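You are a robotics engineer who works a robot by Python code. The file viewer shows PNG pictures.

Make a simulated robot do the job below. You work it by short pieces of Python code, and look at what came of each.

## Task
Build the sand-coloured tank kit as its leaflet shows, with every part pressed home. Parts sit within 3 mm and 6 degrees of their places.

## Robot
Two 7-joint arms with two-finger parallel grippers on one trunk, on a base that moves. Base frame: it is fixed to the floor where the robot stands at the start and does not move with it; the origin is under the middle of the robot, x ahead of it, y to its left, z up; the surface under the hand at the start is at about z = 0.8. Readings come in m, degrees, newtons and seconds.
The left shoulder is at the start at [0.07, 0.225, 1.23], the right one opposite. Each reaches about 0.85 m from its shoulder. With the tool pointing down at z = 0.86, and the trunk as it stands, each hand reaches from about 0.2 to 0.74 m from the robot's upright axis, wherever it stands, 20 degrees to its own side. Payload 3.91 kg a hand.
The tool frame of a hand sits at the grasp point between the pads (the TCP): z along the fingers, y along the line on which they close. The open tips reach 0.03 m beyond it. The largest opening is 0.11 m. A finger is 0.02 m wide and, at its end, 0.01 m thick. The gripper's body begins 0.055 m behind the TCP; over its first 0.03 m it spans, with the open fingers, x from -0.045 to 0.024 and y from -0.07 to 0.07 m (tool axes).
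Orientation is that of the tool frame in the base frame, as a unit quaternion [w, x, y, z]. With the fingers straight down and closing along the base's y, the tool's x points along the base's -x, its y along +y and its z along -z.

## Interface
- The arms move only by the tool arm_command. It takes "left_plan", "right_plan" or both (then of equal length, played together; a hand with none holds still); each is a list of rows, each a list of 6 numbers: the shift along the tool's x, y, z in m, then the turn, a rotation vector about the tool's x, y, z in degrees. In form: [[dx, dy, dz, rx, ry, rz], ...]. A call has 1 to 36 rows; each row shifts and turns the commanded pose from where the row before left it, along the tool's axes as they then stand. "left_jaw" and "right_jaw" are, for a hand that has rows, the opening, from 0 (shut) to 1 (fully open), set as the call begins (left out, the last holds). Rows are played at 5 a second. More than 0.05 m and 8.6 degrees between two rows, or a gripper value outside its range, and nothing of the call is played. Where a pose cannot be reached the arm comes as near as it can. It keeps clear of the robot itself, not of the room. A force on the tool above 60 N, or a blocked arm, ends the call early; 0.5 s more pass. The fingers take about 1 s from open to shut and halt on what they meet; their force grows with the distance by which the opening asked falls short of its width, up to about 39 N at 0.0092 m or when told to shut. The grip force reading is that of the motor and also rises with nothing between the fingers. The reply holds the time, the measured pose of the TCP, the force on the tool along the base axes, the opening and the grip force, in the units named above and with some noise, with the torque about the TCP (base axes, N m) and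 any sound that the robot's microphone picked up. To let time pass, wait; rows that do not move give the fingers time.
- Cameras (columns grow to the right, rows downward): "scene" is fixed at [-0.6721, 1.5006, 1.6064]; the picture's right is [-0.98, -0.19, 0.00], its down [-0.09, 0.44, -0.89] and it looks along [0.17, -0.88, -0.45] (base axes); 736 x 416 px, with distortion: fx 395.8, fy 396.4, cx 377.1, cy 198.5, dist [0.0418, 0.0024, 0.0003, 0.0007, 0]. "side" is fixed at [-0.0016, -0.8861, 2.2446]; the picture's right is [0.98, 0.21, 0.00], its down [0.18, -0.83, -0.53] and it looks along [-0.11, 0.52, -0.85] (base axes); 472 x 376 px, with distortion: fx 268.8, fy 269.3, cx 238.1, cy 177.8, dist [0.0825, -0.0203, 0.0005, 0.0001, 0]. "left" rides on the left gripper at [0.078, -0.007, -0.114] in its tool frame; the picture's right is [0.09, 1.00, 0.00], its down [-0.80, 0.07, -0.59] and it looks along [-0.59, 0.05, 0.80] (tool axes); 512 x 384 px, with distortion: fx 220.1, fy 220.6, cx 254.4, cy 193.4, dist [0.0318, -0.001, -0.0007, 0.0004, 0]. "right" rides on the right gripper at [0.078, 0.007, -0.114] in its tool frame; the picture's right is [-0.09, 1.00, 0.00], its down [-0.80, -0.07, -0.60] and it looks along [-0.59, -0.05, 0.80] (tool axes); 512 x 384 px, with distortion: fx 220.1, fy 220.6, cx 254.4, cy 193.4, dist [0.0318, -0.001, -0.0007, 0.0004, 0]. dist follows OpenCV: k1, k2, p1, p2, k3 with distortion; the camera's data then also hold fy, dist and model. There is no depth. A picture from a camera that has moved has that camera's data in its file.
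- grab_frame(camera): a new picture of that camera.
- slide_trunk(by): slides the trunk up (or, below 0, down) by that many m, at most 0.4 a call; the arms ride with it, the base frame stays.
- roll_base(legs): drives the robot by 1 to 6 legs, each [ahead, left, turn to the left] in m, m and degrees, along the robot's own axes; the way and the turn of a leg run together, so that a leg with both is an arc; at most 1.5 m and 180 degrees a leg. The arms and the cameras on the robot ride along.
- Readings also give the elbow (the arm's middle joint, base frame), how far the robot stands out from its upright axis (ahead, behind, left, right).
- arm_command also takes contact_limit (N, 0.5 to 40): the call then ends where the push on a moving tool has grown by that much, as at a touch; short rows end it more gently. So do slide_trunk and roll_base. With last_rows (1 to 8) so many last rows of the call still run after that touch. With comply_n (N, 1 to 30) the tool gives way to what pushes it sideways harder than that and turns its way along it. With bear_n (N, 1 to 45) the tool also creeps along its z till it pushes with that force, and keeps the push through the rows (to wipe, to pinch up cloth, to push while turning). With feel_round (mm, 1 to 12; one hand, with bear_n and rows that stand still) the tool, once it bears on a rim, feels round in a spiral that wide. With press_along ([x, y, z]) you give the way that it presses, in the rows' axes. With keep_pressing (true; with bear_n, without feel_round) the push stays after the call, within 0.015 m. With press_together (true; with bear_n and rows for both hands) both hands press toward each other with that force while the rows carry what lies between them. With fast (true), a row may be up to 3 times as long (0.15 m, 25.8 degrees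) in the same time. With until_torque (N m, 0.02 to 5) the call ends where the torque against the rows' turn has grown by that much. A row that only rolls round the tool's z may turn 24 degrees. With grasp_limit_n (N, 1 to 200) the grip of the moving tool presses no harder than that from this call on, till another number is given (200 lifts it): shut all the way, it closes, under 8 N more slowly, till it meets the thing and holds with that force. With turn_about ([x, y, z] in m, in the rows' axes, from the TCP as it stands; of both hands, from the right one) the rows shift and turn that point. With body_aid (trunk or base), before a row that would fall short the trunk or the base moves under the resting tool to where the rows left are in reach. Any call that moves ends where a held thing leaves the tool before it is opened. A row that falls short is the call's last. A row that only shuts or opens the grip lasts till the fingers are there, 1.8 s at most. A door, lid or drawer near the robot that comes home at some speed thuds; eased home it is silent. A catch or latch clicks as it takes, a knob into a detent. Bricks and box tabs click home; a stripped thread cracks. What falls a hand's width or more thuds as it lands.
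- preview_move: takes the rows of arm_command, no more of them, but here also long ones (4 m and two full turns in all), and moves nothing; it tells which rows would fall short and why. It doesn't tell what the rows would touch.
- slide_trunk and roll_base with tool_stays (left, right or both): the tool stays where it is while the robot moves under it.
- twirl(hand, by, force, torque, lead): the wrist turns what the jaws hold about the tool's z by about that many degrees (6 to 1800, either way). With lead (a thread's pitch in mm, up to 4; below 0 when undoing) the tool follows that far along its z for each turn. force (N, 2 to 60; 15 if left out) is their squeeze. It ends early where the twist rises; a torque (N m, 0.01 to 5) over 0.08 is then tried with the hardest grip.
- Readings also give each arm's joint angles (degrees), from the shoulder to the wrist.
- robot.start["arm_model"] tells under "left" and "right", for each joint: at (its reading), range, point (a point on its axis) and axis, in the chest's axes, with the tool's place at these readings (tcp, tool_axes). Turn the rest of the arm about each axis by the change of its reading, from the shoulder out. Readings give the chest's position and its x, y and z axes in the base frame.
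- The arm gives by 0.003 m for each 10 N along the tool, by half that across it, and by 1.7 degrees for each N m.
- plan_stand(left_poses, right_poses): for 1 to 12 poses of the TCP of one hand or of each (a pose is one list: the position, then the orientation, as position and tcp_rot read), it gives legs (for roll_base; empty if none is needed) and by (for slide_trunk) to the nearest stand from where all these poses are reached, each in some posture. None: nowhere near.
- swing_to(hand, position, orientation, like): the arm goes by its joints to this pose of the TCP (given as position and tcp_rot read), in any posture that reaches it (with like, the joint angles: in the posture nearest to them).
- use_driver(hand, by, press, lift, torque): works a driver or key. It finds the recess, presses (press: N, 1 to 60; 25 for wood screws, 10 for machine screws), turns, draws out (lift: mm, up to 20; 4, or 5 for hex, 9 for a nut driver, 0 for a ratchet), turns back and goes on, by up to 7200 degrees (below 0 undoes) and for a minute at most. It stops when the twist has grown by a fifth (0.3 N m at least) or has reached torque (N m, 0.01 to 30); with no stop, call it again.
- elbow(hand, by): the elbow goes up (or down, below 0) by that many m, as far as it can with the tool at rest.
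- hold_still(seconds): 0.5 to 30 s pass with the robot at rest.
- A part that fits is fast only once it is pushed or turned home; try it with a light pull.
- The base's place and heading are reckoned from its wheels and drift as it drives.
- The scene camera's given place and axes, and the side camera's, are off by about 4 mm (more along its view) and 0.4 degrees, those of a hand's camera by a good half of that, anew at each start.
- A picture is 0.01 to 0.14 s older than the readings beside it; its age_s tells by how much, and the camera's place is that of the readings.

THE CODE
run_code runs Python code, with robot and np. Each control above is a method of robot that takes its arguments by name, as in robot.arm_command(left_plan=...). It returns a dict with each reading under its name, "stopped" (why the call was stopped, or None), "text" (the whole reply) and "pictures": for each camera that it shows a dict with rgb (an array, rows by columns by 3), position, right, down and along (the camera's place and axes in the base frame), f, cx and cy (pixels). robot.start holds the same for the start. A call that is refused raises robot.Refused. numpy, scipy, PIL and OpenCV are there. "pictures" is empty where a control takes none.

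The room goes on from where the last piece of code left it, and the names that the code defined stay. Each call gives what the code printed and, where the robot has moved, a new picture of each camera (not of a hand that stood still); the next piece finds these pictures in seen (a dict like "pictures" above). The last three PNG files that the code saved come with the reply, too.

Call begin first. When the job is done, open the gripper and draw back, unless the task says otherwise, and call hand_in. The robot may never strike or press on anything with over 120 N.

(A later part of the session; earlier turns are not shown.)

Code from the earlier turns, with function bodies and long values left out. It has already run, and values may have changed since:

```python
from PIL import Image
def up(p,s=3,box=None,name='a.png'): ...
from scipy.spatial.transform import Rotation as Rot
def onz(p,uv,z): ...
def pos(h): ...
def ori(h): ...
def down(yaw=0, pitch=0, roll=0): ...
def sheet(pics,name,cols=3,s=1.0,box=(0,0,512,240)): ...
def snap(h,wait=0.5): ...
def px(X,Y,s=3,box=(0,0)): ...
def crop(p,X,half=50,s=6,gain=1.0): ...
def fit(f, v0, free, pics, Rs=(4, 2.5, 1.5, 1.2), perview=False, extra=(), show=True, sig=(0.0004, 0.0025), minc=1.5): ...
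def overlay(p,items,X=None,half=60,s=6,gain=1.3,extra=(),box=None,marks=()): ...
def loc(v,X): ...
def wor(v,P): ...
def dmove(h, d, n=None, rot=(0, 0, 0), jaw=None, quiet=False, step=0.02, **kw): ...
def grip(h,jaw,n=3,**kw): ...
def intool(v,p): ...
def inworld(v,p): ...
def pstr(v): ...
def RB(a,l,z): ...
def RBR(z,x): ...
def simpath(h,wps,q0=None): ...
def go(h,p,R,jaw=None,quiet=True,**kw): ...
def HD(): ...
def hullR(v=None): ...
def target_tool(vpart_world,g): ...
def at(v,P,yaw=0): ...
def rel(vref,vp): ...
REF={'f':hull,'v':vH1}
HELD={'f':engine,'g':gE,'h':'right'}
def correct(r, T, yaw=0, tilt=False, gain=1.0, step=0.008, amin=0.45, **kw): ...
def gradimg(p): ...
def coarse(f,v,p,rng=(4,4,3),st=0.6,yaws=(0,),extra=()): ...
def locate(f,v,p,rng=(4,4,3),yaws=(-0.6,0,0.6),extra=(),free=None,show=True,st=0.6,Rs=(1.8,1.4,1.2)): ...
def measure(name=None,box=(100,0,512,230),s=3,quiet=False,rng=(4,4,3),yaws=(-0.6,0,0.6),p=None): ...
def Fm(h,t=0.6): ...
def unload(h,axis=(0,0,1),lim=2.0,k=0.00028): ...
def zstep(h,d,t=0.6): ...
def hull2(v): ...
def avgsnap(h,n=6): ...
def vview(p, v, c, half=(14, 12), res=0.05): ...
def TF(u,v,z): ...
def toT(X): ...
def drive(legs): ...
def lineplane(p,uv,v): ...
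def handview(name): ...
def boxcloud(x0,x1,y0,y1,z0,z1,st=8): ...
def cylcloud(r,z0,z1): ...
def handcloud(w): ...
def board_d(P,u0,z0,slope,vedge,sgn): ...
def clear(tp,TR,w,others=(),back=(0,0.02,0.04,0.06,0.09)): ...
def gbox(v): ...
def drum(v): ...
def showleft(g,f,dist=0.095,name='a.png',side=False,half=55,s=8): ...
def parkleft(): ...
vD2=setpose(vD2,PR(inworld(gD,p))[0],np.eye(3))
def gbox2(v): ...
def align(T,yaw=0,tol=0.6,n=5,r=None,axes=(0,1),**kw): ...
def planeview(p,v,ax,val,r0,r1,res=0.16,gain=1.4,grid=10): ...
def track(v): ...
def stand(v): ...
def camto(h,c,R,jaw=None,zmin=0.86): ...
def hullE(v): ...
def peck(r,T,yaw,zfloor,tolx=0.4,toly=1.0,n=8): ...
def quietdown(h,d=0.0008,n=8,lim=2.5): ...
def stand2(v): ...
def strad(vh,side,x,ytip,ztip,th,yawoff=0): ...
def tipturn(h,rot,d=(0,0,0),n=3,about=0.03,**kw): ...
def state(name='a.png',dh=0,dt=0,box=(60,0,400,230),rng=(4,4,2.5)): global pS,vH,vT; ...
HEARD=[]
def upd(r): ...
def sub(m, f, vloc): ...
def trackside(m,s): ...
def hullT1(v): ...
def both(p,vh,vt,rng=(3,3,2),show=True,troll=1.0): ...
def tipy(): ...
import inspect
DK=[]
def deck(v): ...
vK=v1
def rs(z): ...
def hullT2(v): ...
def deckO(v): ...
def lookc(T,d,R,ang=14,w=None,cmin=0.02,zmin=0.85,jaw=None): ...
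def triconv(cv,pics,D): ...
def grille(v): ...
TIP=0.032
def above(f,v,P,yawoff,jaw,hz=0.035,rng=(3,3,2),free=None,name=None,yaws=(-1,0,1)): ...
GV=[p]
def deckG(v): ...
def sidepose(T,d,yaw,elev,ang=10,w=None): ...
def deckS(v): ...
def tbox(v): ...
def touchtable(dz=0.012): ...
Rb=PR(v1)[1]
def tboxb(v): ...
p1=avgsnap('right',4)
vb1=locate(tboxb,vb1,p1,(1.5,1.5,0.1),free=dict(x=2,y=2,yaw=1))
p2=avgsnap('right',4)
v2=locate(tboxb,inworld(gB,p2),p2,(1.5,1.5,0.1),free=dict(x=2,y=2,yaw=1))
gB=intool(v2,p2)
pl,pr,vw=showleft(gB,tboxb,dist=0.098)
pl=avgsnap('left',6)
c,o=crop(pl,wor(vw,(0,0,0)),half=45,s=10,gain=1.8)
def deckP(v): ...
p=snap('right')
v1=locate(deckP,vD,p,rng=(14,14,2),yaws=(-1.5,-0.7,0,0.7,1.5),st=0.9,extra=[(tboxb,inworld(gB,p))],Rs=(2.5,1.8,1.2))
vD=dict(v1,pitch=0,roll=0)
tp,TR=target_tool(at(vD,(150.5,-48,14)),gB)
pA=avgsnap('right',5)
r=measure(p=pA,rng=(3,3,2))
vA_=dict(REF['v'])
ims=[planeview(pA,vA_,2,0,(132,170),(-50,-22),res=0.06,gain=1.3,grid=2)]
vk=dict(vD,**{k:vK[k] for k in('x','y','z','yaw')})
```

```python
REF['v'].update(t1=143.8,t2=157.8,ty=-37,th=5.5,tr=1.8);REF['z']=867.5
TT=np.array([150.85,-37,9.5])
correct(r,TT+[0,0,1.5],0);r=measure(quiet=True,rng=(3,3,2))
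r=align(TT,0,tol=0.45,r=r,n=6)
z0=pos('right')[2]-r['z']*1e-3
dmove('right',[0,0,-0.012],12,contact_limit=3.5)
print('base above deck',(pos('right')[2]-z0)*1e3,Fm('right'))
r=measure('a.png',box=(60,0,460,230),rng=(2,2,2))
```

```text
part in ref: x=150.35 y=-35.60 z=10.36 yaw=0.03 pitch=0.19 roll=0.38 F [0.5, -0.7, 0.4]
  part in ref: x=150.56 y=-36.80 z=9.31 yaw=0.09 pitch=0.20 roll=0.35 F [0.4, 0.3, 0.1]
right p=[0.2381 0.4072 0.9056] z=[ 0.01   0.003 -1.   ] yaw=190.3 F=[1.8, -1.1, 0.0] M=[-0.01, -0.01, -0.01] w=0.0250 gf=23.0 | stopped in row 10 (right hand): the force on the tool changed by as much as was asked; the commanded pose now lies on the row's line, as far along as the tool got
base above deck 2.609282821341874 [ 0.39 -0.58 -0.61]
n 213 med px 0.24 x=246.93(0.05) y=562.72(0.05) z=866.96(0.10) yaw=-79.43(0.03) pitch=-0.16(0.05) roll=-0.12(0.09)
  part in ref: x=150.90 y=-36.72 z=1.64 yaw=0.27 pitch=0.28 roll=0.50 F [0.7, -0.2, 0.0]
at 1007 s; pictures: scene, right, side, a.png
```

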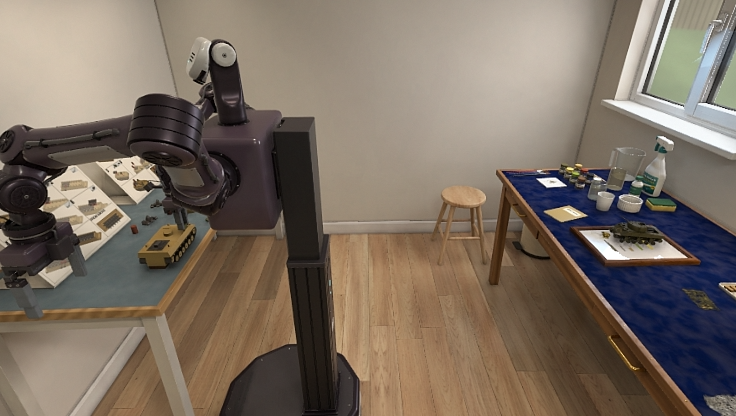

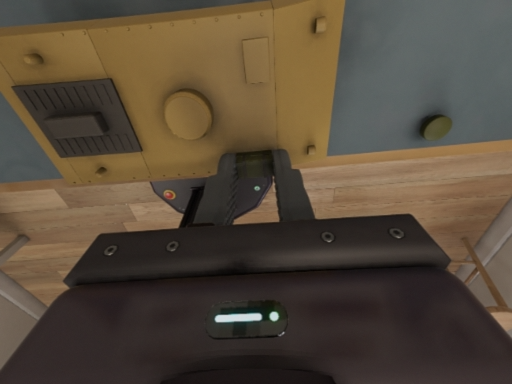

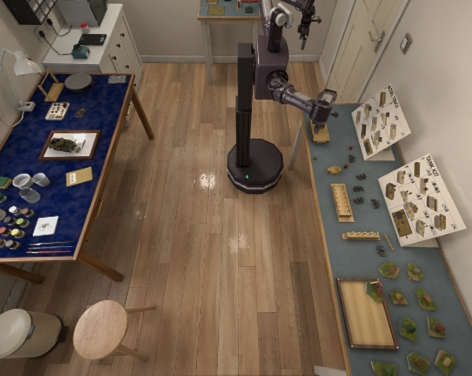

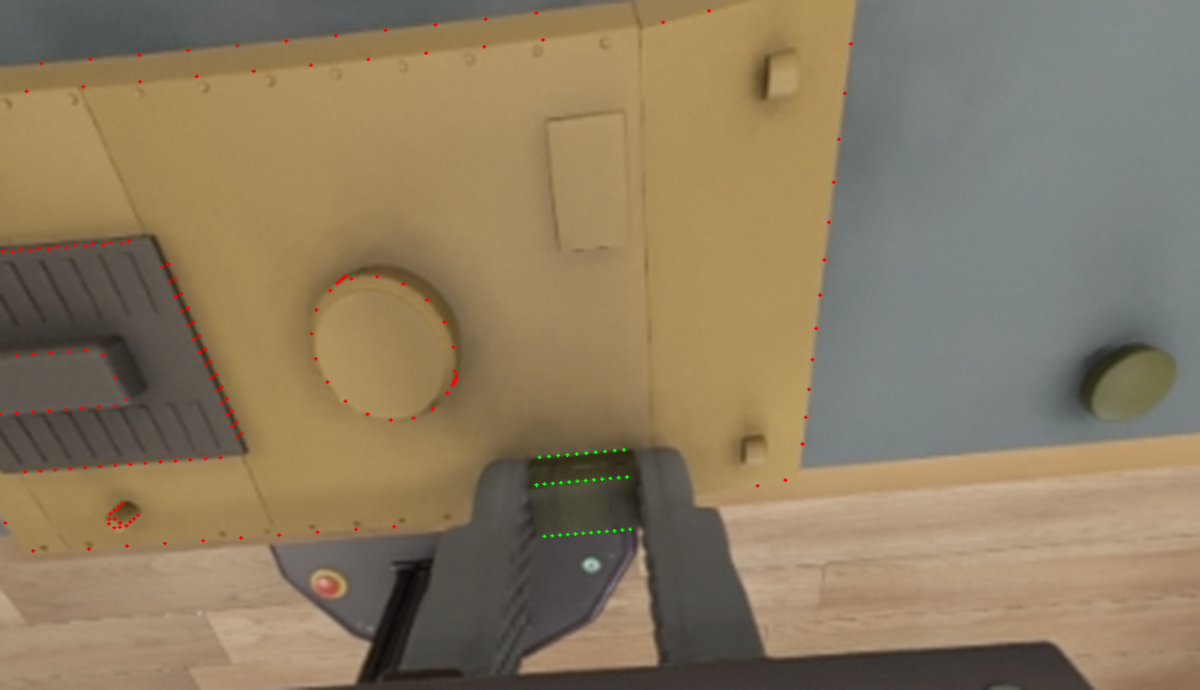

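```python
nH=len(HEARD)
for i in range(6):
    f=zstep('right',0.001)
    if len(HEARD)>nH or f[2]>9: break
r=measure('a.png',box=(60,0,460,230),rng=(2,2,2));print(pstr(REF['v']))
```

```text
[0.2381 0.407  0.9053] [-0.25  0.23  2.99] [-0.04, 0.02, -0.02] []
[0.238  0.4072 0.9052] [ 0.1  -1.06  4.  ] [-0.05, -0.01, 0.0] []
[0.2379 0.4073 0.9051] [-0.7  -1.79  6.61] [-0.12, -0.02, 0.03] []
[0.2384 0.4073 0.9051] [-1.9  -0.48  9.53] [-0.08, 0.08, 0.0] []
n 215 med px 0.20 x=246.93(0.05) y=562.94(0.04) z=867.18(0.10) yaw=-79.31(0.03) pitch=-0.06(0.05) roll=-0.01(0.09)
  part in ref: x=151.06 y=-36.59 z=1.26 yaw=0.16 pitch=0.13 roll=0.34 F [-2.1, 0.0, 9.1]
x=246.93 y=562.94 z=867.18 yaw=-79.31 pitch=-0.06 roll=-0.01
at 1011 s; pictures: scene, side, a.png
```

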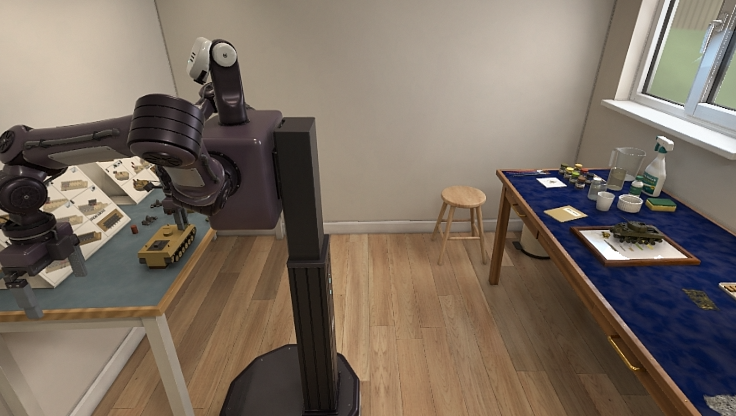

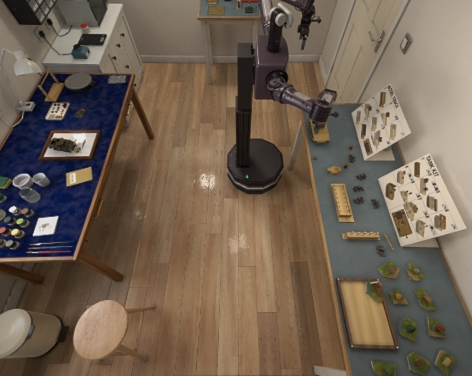

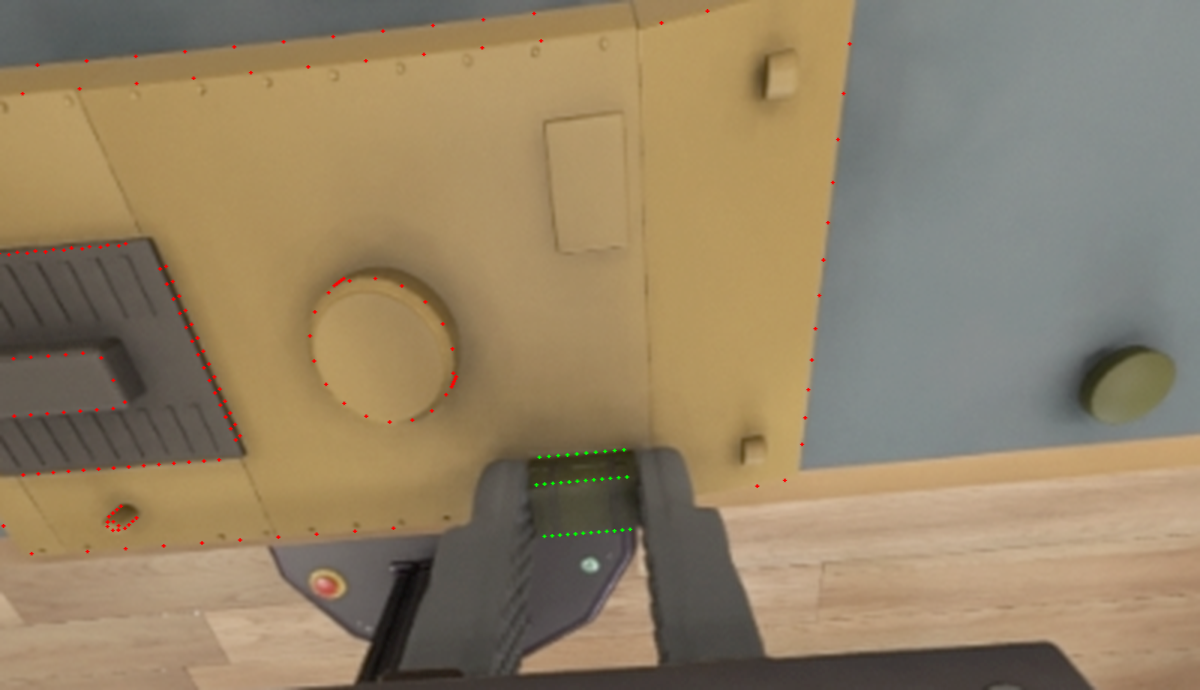

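```python
for i in range(6):
    f=zstep('right',0.0012)
    if len(HEARD)>nH or f[2]>19: break
r=measure(rng=(2,2,2));print(pstr(REF['v']))
unload('right',lim=1.2)
r=measure(rng=(2,2,2));print(pstr(REF['v']))
p=avgsnap('right',4)
Image.fromarray(overlay(p,[(tboxb,inworld(gB,p))],X=wor(inworld(gB,p),(0,0,7)),half=40,s=9,gain=1.5)).save('a.png')
```

```text
[0.2387 0.4077 0.9035] [-1.64 -2.36 14.39] [-0.1, -0.01, 0.01] []
[0.2387 0.4078 0.9034] [-2.2  -1.83 16.81] [-0.07, 0.02, -0.04] []
[0.2373 0.4088 0.9042] [-2.32 -3.78 20.11] [-0.12, -0.03, -0.01] []
n 210 med px 0.28 x=245.55(0.05) y=564.28(0.05) z=866.78(0.10) yaw=-79.23(0.03) pitch=-0.04(0.05) roll=0.32(0.09)
  part in ref: x=150.95 y=-36.47 z=0.92 yaw=0.06 pitch=0.02 roll=0.23 F [-2.7, -3.2, 19.9]
x=245.55 y=564.28 z=866.78 yaw=-79.23 pitch=-0.04 roll=0.32
unloaded [0.78 1.   1.57] [0.2374 0.4079 0.9057]
n 208 med px 0.27 x=246.32(0.05) y=563.60(0.05) z=867.96(0.10) yaw=-79.42(0.04) pitch=-0.16(0.05) roll=0.23(0.09)
  part in ref: x=151.17 y=-36.83 z=0.96 yaw=0.19 pitch=0.25 roll=0.25 F [0.9, 0.8, 1.7]
x=246.32 y=563.60 z=867.96 yaw=-79.42 pitch=-0.16 roll=0.23
at 1019 s; pictures: scene, side, a.png
```

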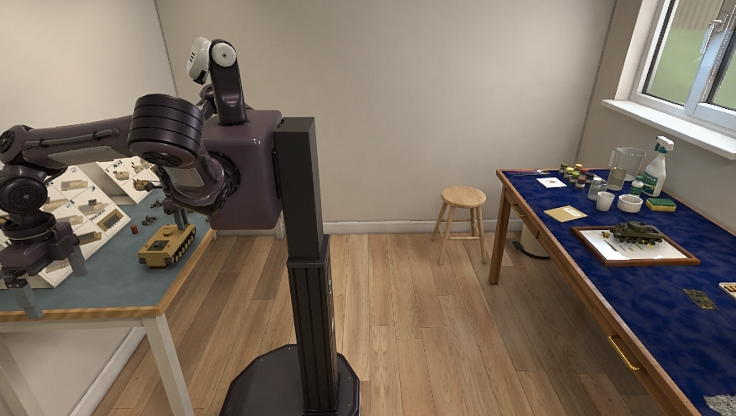

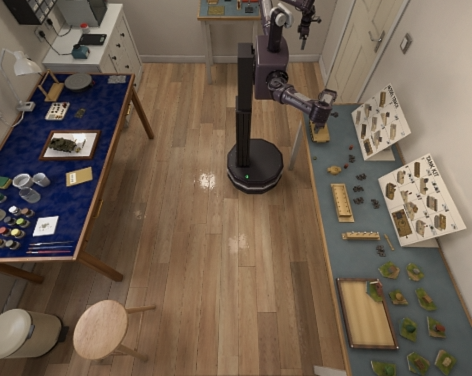

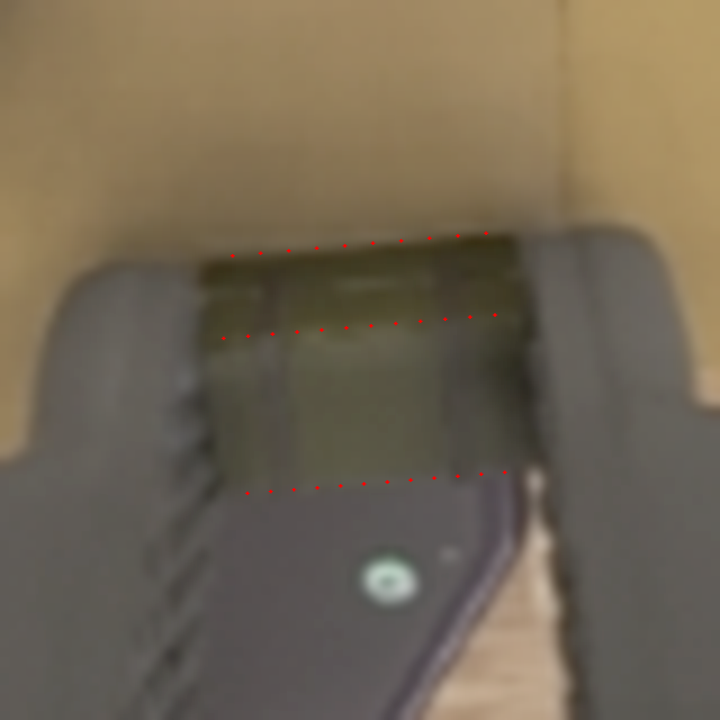

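```python
grip('right',0.32,3)
dmove('right',[0,0,0.05],6,quiet=True)
p=snap('right');vD=locate(deckP,dict(REF['v'],pitch=0,roll=0),p,rng=(2,2,1));print(pstr(vD));vD.update(pitch=0,roll=0)
go('right',wor(vD,(140,0,120)),down(191))
T=wor(vD,(151,-37,2))
tp,R,ot,ok=sidepose(T,0.16,125,7,ang=8)
if ok and ot>25:
    go('right',tp+[0,0,0.05],R);go('right',tp,R)
    q=avgsnap('right',5)
    v1=locate(deckP,vD,q,rng=(3,3,2),free=dict(x=3,y=3,z=2,yaw=1,pitch=0.5,roll=0.5))
    vb=dict(gB,**at(v1,(150.85,-37,0)))
    Image.fromarray(np.hstack([crop(q,T,half=36,s=9,gain=1.4)[0],overlay(q,[(deckP,v1),(tboxb,vb)],X=T,half=36,s=9,gain=1.4)])[::-1,::-1]).save('a.png')
```

```text
right p=[0.2374 0.4079 0.9052] z=[ 0.008  0.003 -1.   ] yaw=190.3 F=[-0.4, -0.5, 0.3] M=[-0.03, 0.03, 0.02] w=0.0352 gf=0.1
n 254 med px 0.24 x=245.57(0.05) y=562.90(0.06) z=866.33(0.14) yaw=-79.28(0.03) pitch=-0.02(0.07) roll=0.10(0.10)
x=245.57 y=562.90 z=866.33 yaw=-79.28 pitch=-0.02 roll=0.10
[0.2594 0.3883 0.9337] min z 0.857 over tank 50 clear 0.037 every row is in reach
n 95 med px 0.25 x=246.83(0.16) y=566.75(0.41) z=868.65(0.16) yaw=-79.56(0.09) pitch=-0.16(0.08) roll=-0.86(0.11)
at 1029 s; pictures: scene, right, side, a.png
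```

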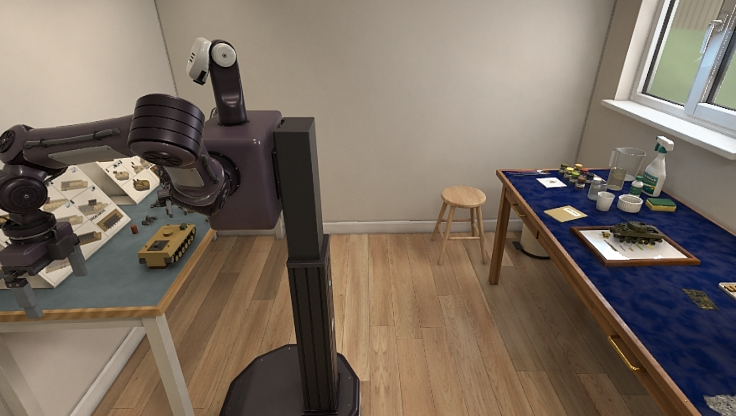

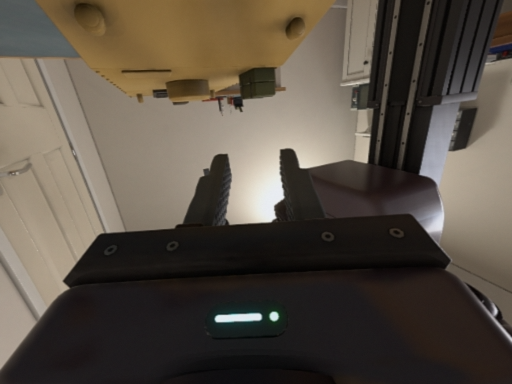

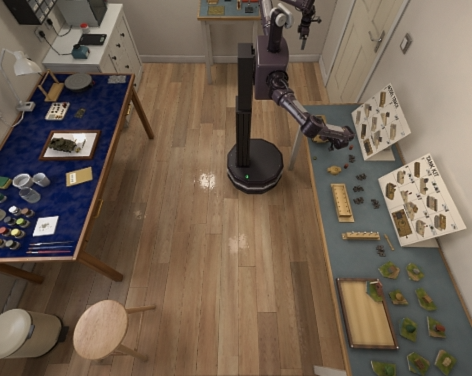

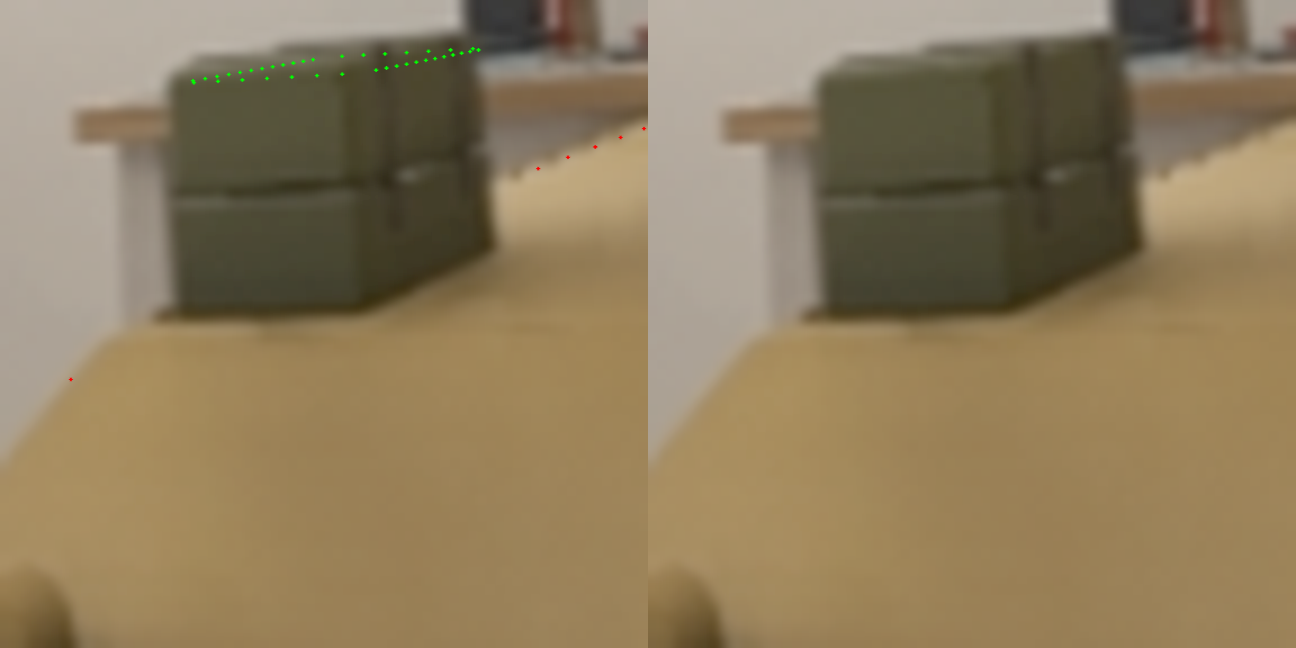

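```python
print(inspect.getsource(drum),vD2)
go('right',pos('right')+[0,0,0.07],ori('right'))
go('right',RB(0.45,-0.2,1.02),down(191),jaw=0.33)
drive([[0,-0.12,0]])
p=lookc([0.465,0.30,0.81],0.25,down(191,-12),zmin=0.87);pDr=p
up(p,2.6,(0,0,512,240),'a.png')
```

```text
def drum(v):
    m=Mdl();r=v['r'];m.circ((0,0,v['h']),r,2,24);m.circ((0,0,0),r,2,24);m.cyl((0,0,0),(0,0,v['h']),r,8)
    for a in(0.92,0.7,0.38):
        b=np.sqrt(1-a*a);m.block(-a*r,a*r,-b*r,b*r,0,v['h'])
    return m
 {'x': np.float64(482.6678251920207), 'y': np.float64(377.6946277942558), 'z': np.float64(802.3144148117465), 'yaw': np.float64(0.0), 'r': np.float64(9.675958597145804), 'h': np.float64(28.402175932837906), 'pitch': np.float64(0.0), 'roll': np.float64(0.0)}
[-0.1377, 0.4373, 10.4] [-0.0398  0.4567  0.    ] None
at 1038 s; pictures: scene, right, left, side, a.png
```

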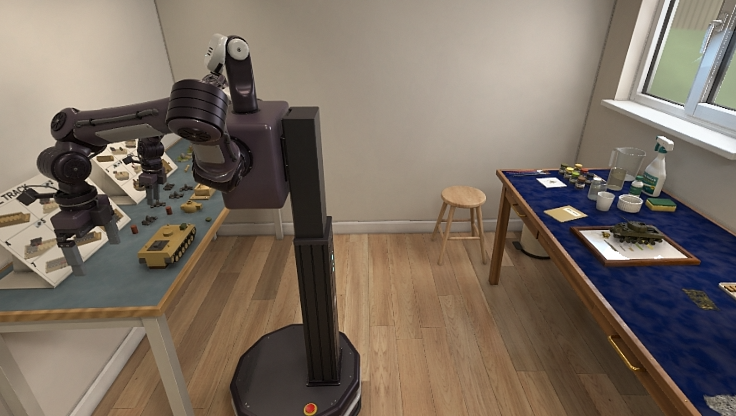

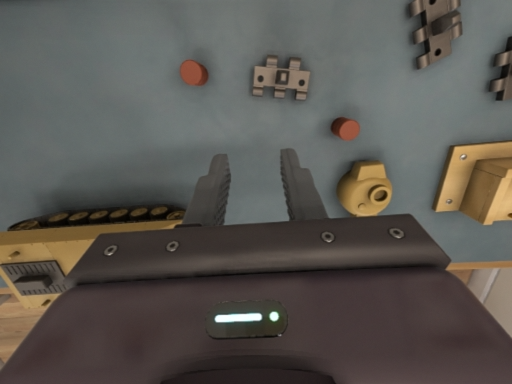

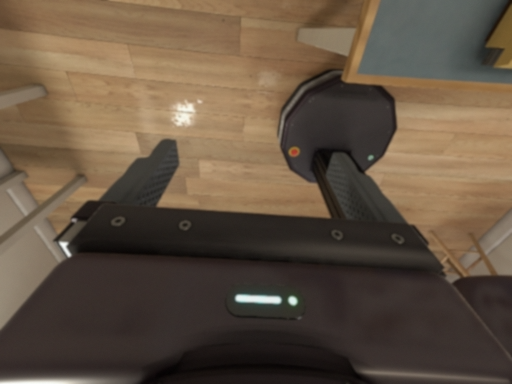

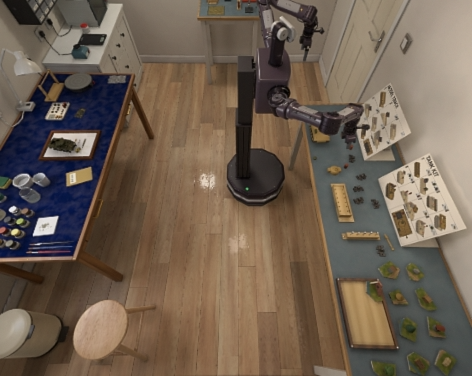

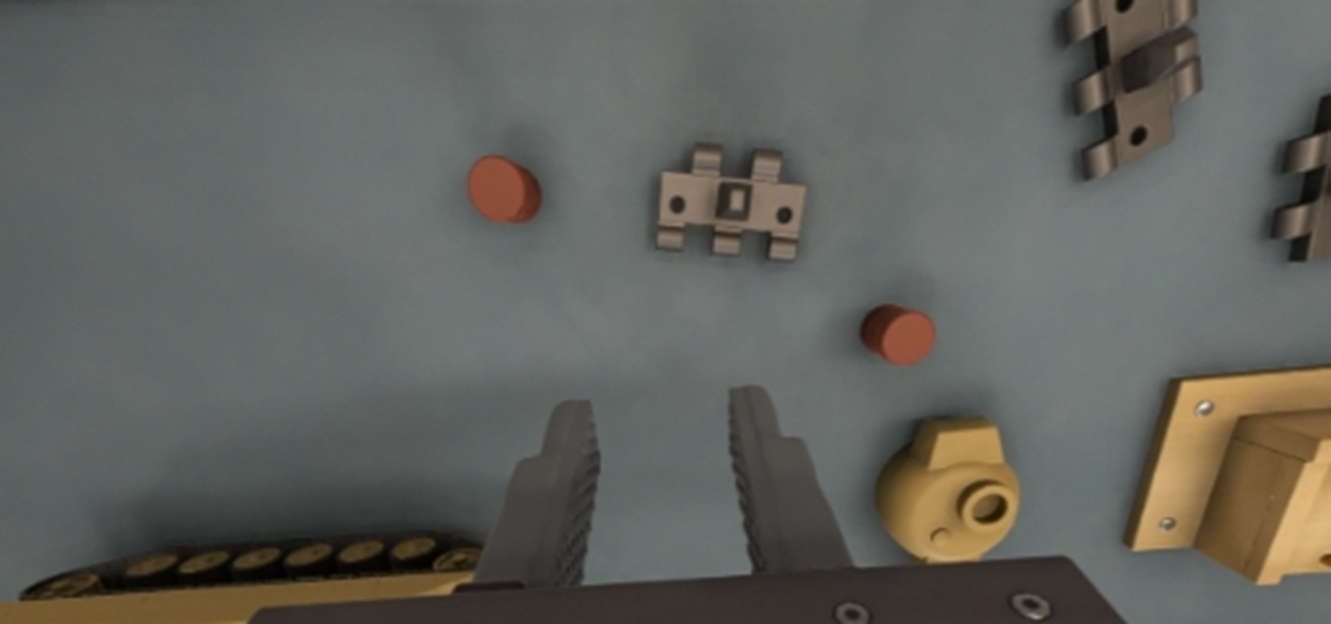

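```python
FD=dict(x=3,y=3)
def drumfit(v,p,rng=(3,3,0.1),free=FD): return locate(drum,dict(v,pitch=0,roll=0),p,rng,(0,),free=free)
def findd(uv):
    X=onz(pDr,px(*uv,2.6),0.8295);v=dict(vD2,x=X[0]*1e3,y=X[1]*1e3,z=801.0,yaw=0)
    return drumfit(v,pDr)
vd2=findd((497,188));vd1=findd((908,337))
def approach_drum(v,yaw):
    R=down(yaw);c=wor(v,(0,0,0))
    print('clear',clear(c+[0,0,TIP],R,0.036))
    go('right',c+[0,0,TIP+0.075],R,jaw=0.33);go('right',c+[0,0,TIP+0.04],R)
    p=snap('right');v=drumfit(v,p,(4,4,0.1));c=wor(v,(0,0,0))
    go('right',c+[0,0,TIP+0.006],R,contact_limit=4)
    p0,zt=touchtable(0.011)
    v=drumfit(dict(v,z=zt*1e3),p0);print('tcp in part',loc(v,p0['tp']))
    return v,p0
vd2,p0=approach_drum(vd2,191)
v_,_=fit(drum,vd2,dict(x=2,y=2,r=1,h=1.5),[p0],Rs=(1.8,1.3))
Image.fromarray(np.hstack([overlay(p0,[(drum,v)],X=wor(vd2,(0,0,14)),half=40,s=8,gain=1.5) for v in(vd2,v_)])).save('a.png')
```

```text
n 54 med px 0.29 x=482.89(0.07) y=361.46(0.10)
n 54 med px 0.22 x=449.22(0.08) y=203.97(0.09)
clear 0.03327115365299436
n 54 med px 0.34 x=483.19(0.10) y=361.94(0.08)
right p=[0.4831 0.3631 0.83  ] z=[-0.002 -0.002 -1.   ] yaw=190.8 F=[0.1, -0.5, -0.3] M=[0.0, 0.0, 0.0] w=0.0363 gf=0.1 | stopped in row 8 (right hand): the force on the tool changed by as much as was asked; the commanded pose now lies on the row's line, as far along as the tool got
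touch [0.4826 0.3628 0.8298] 1.05
n 47 med px 0.38 x=482.19(0.12) y=362.17(0.06)
tcp in part [ 0.4081  0.6283 32.    ]
n 53 med px 0.11 x=481.90(0.13) y=361.71(0.05) r=10.16(0.06) h=28.74(0.26)
at 1049 s; pictures: scene, right, side, a.png
```

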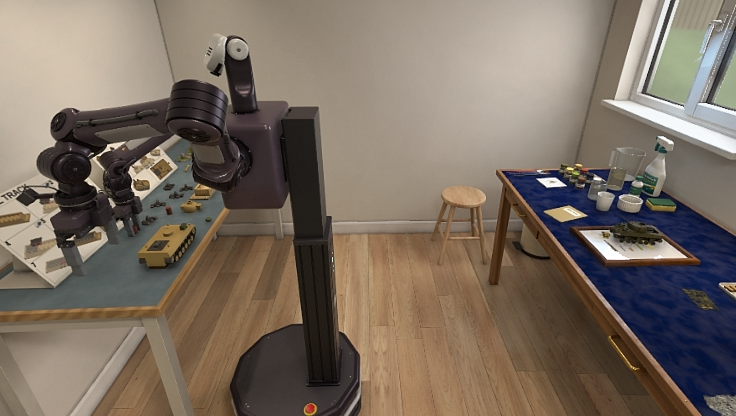

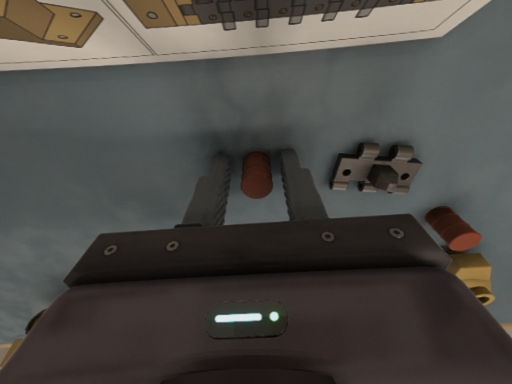

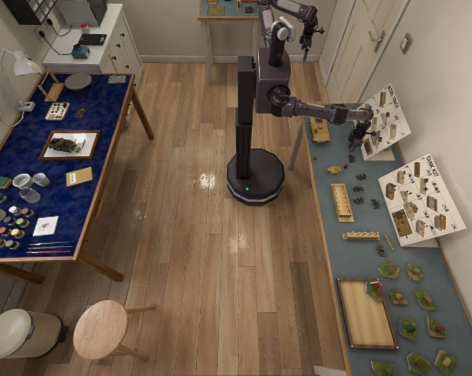

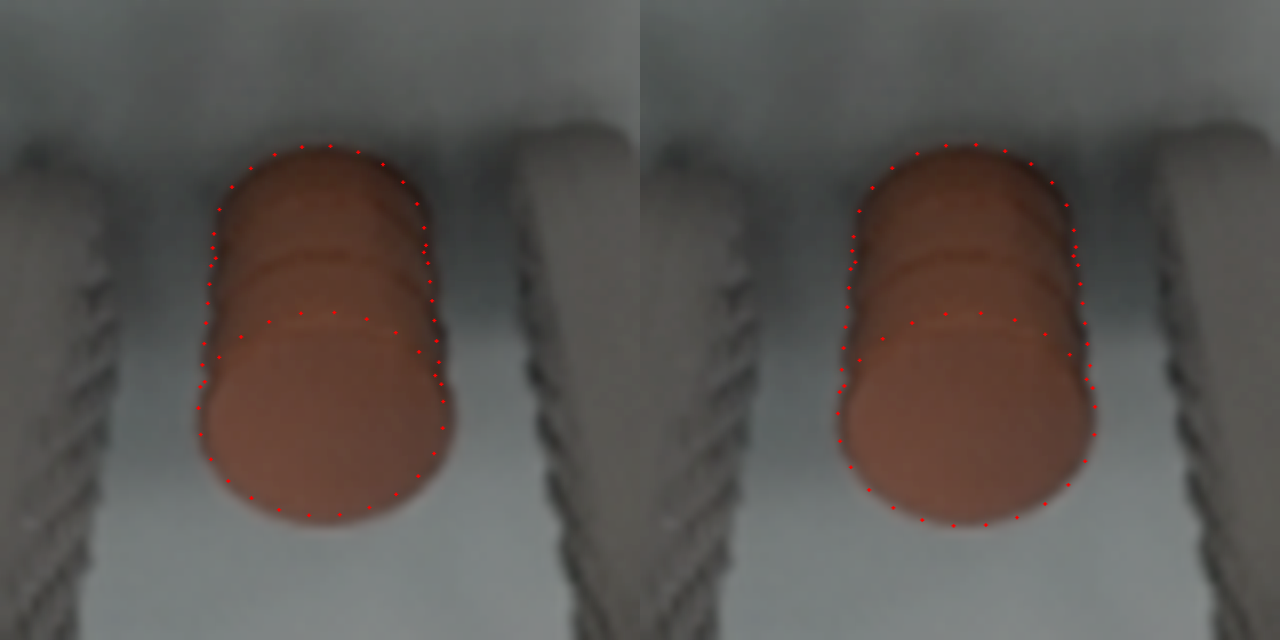

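```python
def take_drum(v,p0):
    c=wor(v,(0,0,0));d=c-p0['tp'];d[2]=0.0085
    dmove('right',d,4,quiet=True)
    grip('right',0.0,3,grasp_limit_n=28)
    p1=avgsnap('right',4);v1=drumfit(v,p1,(2,2,0.1));g=intool(v1,p1);print(pstr(g),Fm('right'))
    dmove('right',[0,0,0.03],5,quiet=True)
    p2=avgsnap('right',4);g=intool(dict(v1,yaw=p1 and HDy(p1)),p1)
    v2,_=fit(drum,inworld(g,p2),dict(x=1,y=1,z=0.5),[p2],Rs=(1.5,1.2));g=intool(v2,p2);print(pstr(g))
    Image.fromarray(overlay(p2,[(drum,v2)],X=wor(v2,(0,0,14)),half=40,s=8,gain=1.5)).save('b.png')
    return g
def HDy(p):
    y=p['tR'][:,1];return np.degrees(np.arctan2(y[1],y[0]))
vd2=dict(v_)
gD=take_drum(vd2,p0)
go('right',pos('right')+[-0.03,0,0.09],ori('right'))
def deckB(v):
    m=deckP(v);m.rect(150.85-12.85,150.85+12.85,-44,-30,14,[8,4,8,4]);m.block(138.2,163.5,-43.8,-30.2,0,13.8);return m
vD.update(t1=143.8,t2=157.8,ty=-37,th=5.5,tr=1.8)
tp,TR=target_tool(at(vD,(45,-36,55)),gD);print(tp,Rot.from_matrix(TR).as_euler('ZYX',degrees=True))
go('right',tp,TR)
p=snap('right');v1=locate(deckB,vD,p,rng=(8,8,2),yaws=(-1,0,1),st=0.8,extra=[(drum,inworld(gD,p))],Rs=(2.5,1.8,1.2));print(pstr(v1))
Image.fromarray(overlay(p,[(deckB,v1),(drum,inworld(gD,p))],box=(110,0,510,230),s=3)).save('a.png')
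```

```text
right p=[0.4839 0.3601 0.8382] z=[ 0.002 -0.004 -1.   ] yaw=190.8 F=[1.4, 0.1, -0.2] M=[0.01, -0.03, 0.03] w=0.0178 gf=25.5
n 17 med px 0.09 x=481.66(0.10) y=361.86(0.17)
x=-0.84 y=-0.50 z=39.10 yaw=10.75 pitch=-0.11 roll=-179.89 [ 0.22 -0.06  0.3 ]
n 20 med px 0.14 x=482.39(0.23) y=361.00(0.16) z=828.06(0.37)
x=-1.22 y=-0.47 z=39.64 yaw=90.00 pitch=-0.13 roll=179.92
[0.2198 0.5118 0.961 ] [ 10.7153  -0.0833 179.8718]
n 250 med px 0.25 x=247.16(0.06) y=562.63(0.04) z=868.98(0.19) yaw=-79.47(0.04) pitch=0.07(0.06) roll=0.02(0.11)
x=247.16 y=562.63 z=868.98 yaw=-79.47 pitch=0.07 roll=0.02
at 1059 s; pictures: scene, right, side, b.png, a.png
```

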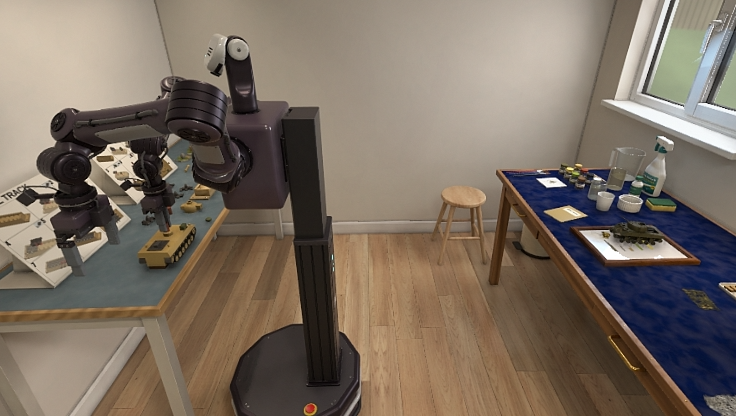

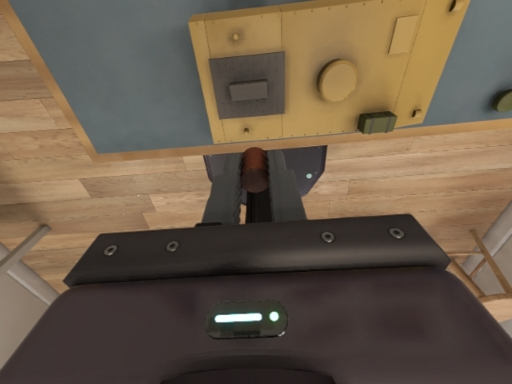

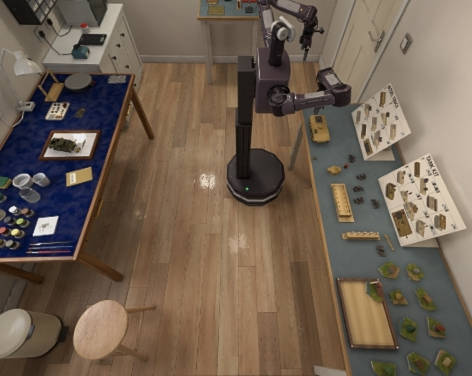

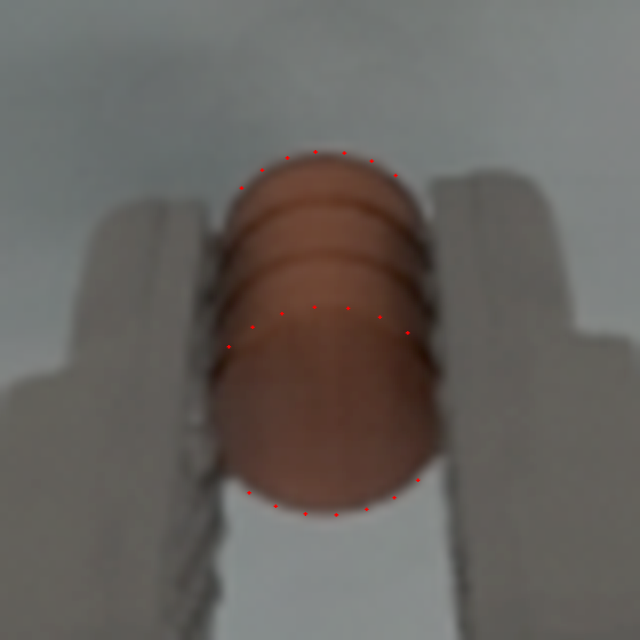

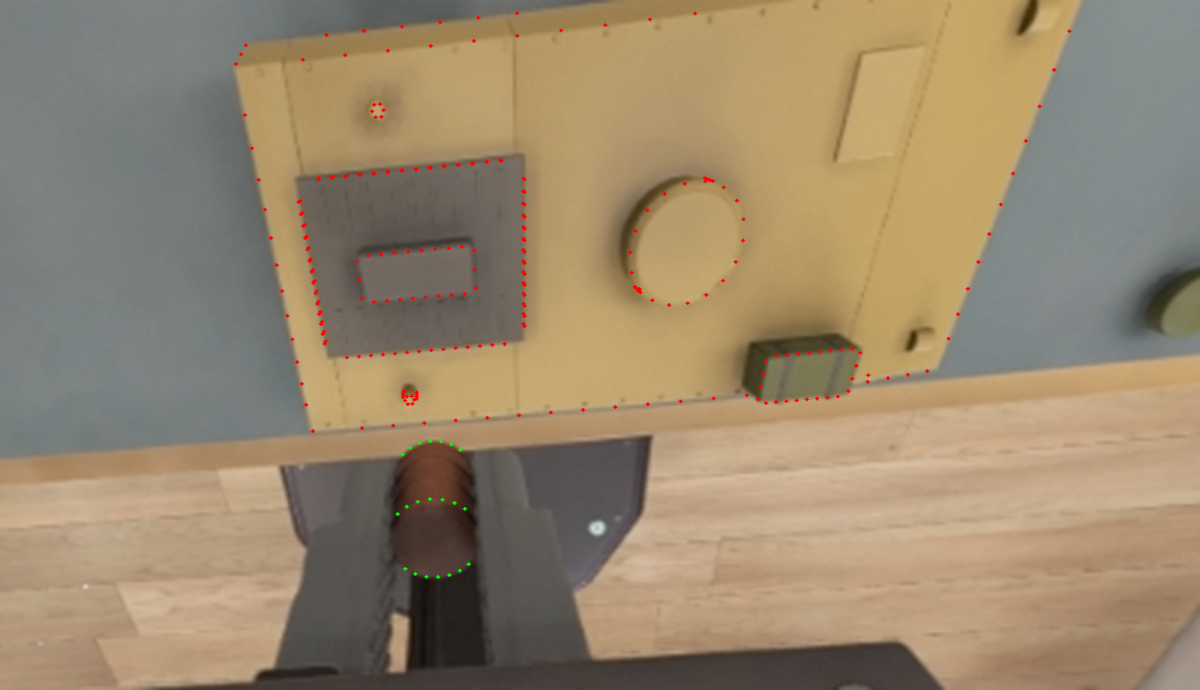

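```python
vD=dict(v1,pitch=0,roll=0)
HELD.update(f=drum,g=gD,h='right');REF.update(f=deckB,v=vD,z=868.5)
tp,TR=target_tool(at(vD,(34,-50,14)),gD)
go('right',tp,TR)
pA=avgsnap('right',5);r=measure(p=pA,rng=(3,3,2));vA_=dict(REF['v'])
ims=[planeview(pA,vA_,2,0,(22,46),(-48,-24),res=0.055,gain=1.3,grid=2)]
for q in (DK[3],DK[4]):
    vq=locate(deckO,dict(vk,x=443.58,y=686.81,z=822.73,yaw=-175.33,pitch=0,roll=0),q,rng=(2,2,1),show=False)
    ims.append(planeview(q,vq,2,0,(22,46),(-48,-24),res=0.055,gain=1.3,grid=2))
for q in GV[:3]:
    vq=locate(deckS,dict(vD,x=242.3,y=564.3,z=867.3,yaw=-78.4),q,rng=(4,4,3),free=dict(x=3,y=3,z=2,yaw=1,pitch=0.5,roll=0.5),show=False)
    ims.append(planeview(q,vq,2,0,(22,46),(24,48),res=0.055,gain=1.3,grid=2))
sheet(ims,'a.png',cols=3)
```

```text
n 207 med px 0.38 x=248.36(0.06) y=562.67(0.04) z=869.00(0.18) yaw=-79.78(0.04) pitch=0.45(0.06) roll=-0.10(0.14)
  part in ref: x=36.80 y=-48.43 z=12.27 yaw=0.09 pitch=-0.40 roll=-0.08 F [-0.4, 0.6, -0.3]
at 1060 s; pictures: scene, right, side, a.png
```

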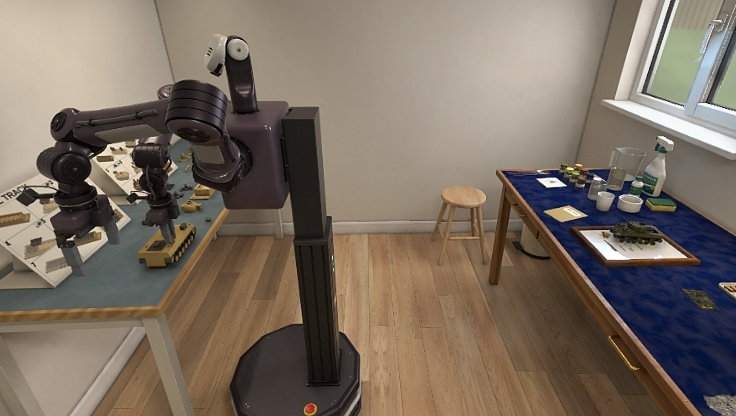

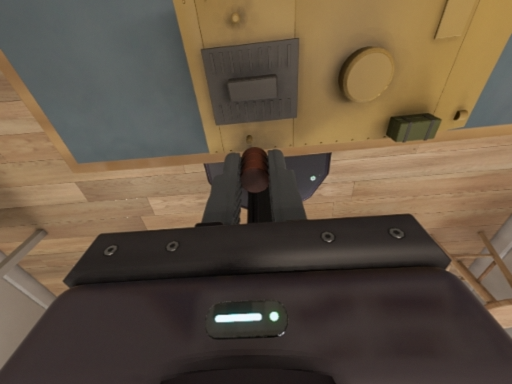

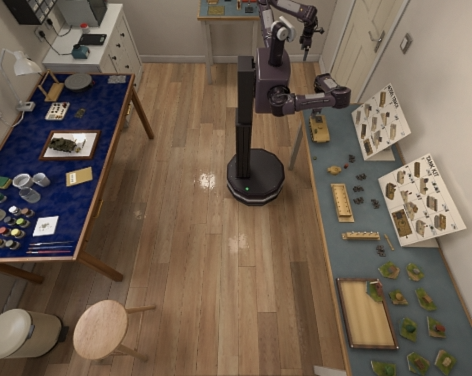

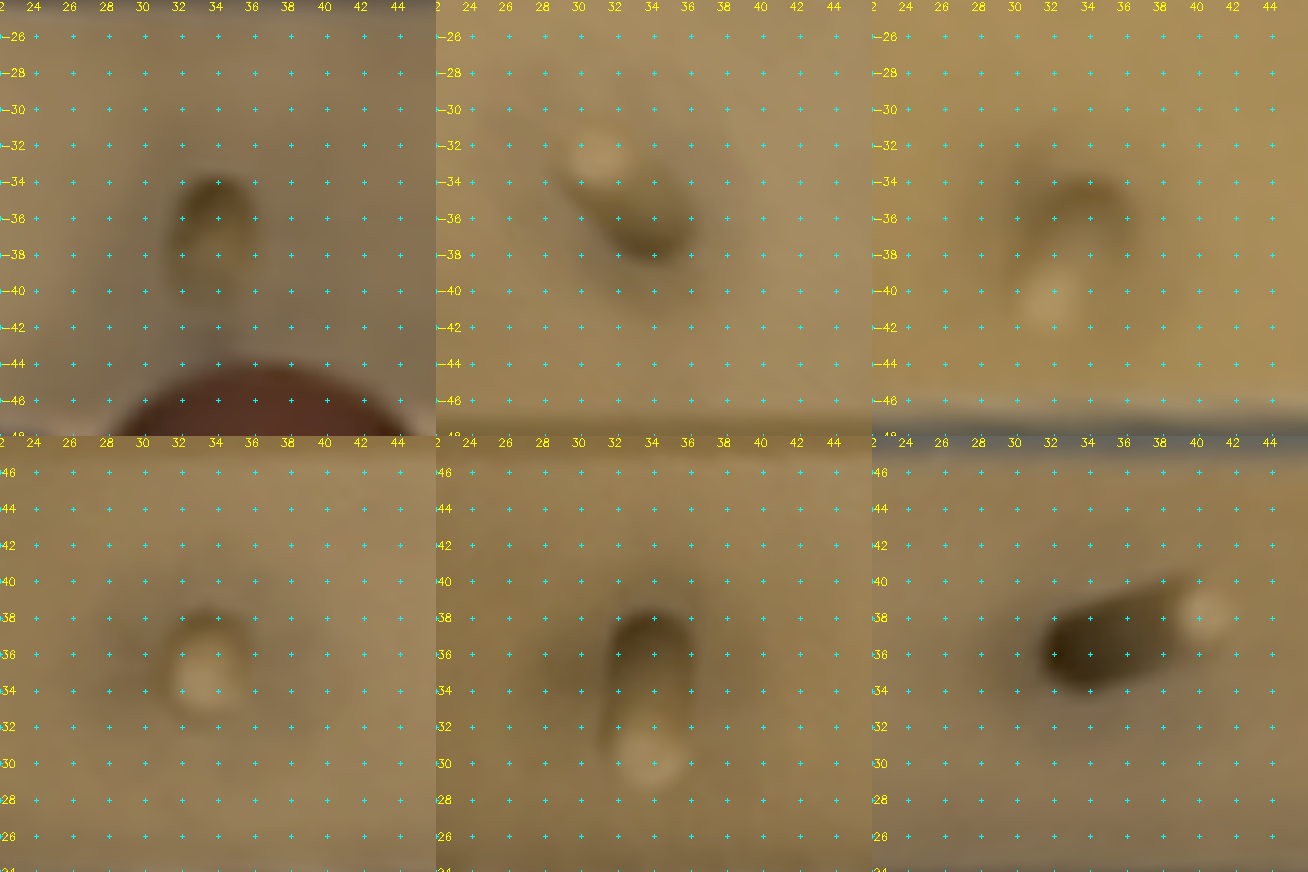

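```python
def deckC(v):
    m=deckO(dict(v,ph=-30));gx,gy,gz=v['gx'],v['gy'],v['gz'];a=v['GL']/2;b=v['GW']/2
    m.rect(gx-a,gx+a,gy-b,gy+b,gz,12)
    m.block(gx-a+.1,gx+a-.1,gy-b+.1,gy+b-.1,-20,gz-0.05);m.block(gx-15.5,gx+15.5,gy-5.6,gy+5.6,0,11.5)
    m.cyl((v['bx'],0,0),(v['bx'],0,8),15,4);m.block(v['bx']-10.5,v['bx']+10.5,-10.5,10.5,0,9)
    m.block(138,163.7,-44,-30,0,14);m.block(1,67,-46,-21,-20,-0.3);m.block(1,67,21,46,-20,-0.3)
    for s in v.get('drums',()): m.block(33.9-10,33.9+10,s*36-10,s*36+10,0,29)
    return m
v=dict(vA_,gz=1.8,pitch=0,roll=0)
v,_=fit(deckC,v,dict(x=1,y=1,z=1,yaw=0.5,pitch=0.2,roll=0.2,gx=0.5,gy=0.5,GL=0.7,GW=0.7),[pA,p],Rs=(1.8,1.3,1.1),perview=True,sig=(1e-3,3e-3),extra=[])
REF.update(f=deckC,v=v)
TT=np.array([33.9,-36.05,11.0])
r=measure(p=pA,rng=(2,2,1.5))
correct(r,TT+[0,0,1.5],0);r=measure(rng=(3,3,2))
r=align(TT,0,tol=0.45,r=r,n=6)
z0=pos('right')[2]-r['z']*1e-3
dmove('right',[0,0,-0.014],14,contact_limit=3.5)
print('base above deck',(pos('right')[2]-z0)*1e3,Fm('right'))
r=measure('a.png',box=(110,0,510,230),rng=(2,2,2))
```

```text
n 239 med px 0.09 x=247.50(0.59) y=562.87(0.59) z=867.93(0.59) yaw=-79.39(0.12) pitch=-0.16(0.11) roll=0.02(0.13) gx=40.31(0.06) gy=0.31(0.07) GL=60.55(0.08) GW=47.35(0.08)
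n 106 med px 0.11 x=247.06(0.06) y=562.84(0.04) z=866.71(0.15) yaw=-79.29(0.04) pitch=-0.16(0.05) roll=-0.04(0.14)
  part in ref: x=36.93 y=-47.48 z=14.22 yaw=-0.40 pitch=0.21 roll=-0.14 F [-0.4, 0.6, -0.3]
n 120 med px 0.10 x=245.85(0.06) y=563.40(0.04) z=867.29(0.14) yaw=-79.23(0.05) pitch=-0.07(0.05) roll=-0.09(0.11)
  part in ref: x=33.06 y=-37.60 z=12.07 yaw=-0.35 pitch=0.16 roll=-0.02 F [0.2, 1.0, 0.2]
  part in ref: x=34.19 y=-36.04 z=11.22 yaw=-0.31 pitch=0.17 roll=-0.08 F [0.3, 0.5, 0.2]
   >> heard: snap
right p=[0.2181 0.5227 0.9069] z=[ 0.    -0.002 -1.   ] yaw=190.4 F=[-0.2, 0.6, -1.7] M=[-0.03, -0.06, -0.01] w=0.0178 gf=25.0 | heard: snap / stopped in row 14 (right hand): the force on the tool changed by as much as was asked; the commanded pose now lies on the row's line, as far along as the tool got
base above deck 0.8221601812614665 [ 0.16  0.35 -0.5 ]
n 113 med px 0.13 x=246.16(0.06) y=562.90(0.04) z=866.79(0.13) yaw=-79.08(0.05) pitch=-0.25(0.05) roll=-0.22(0.11)
  part in ref: x=33.83 y=-36.41 z=0.18 yaw=-0.59 pitch=0.18 roll=0.09 F [0.6, -0.2, -1.0]
at 1067 s; pictures: scene, right, side, a.png
```

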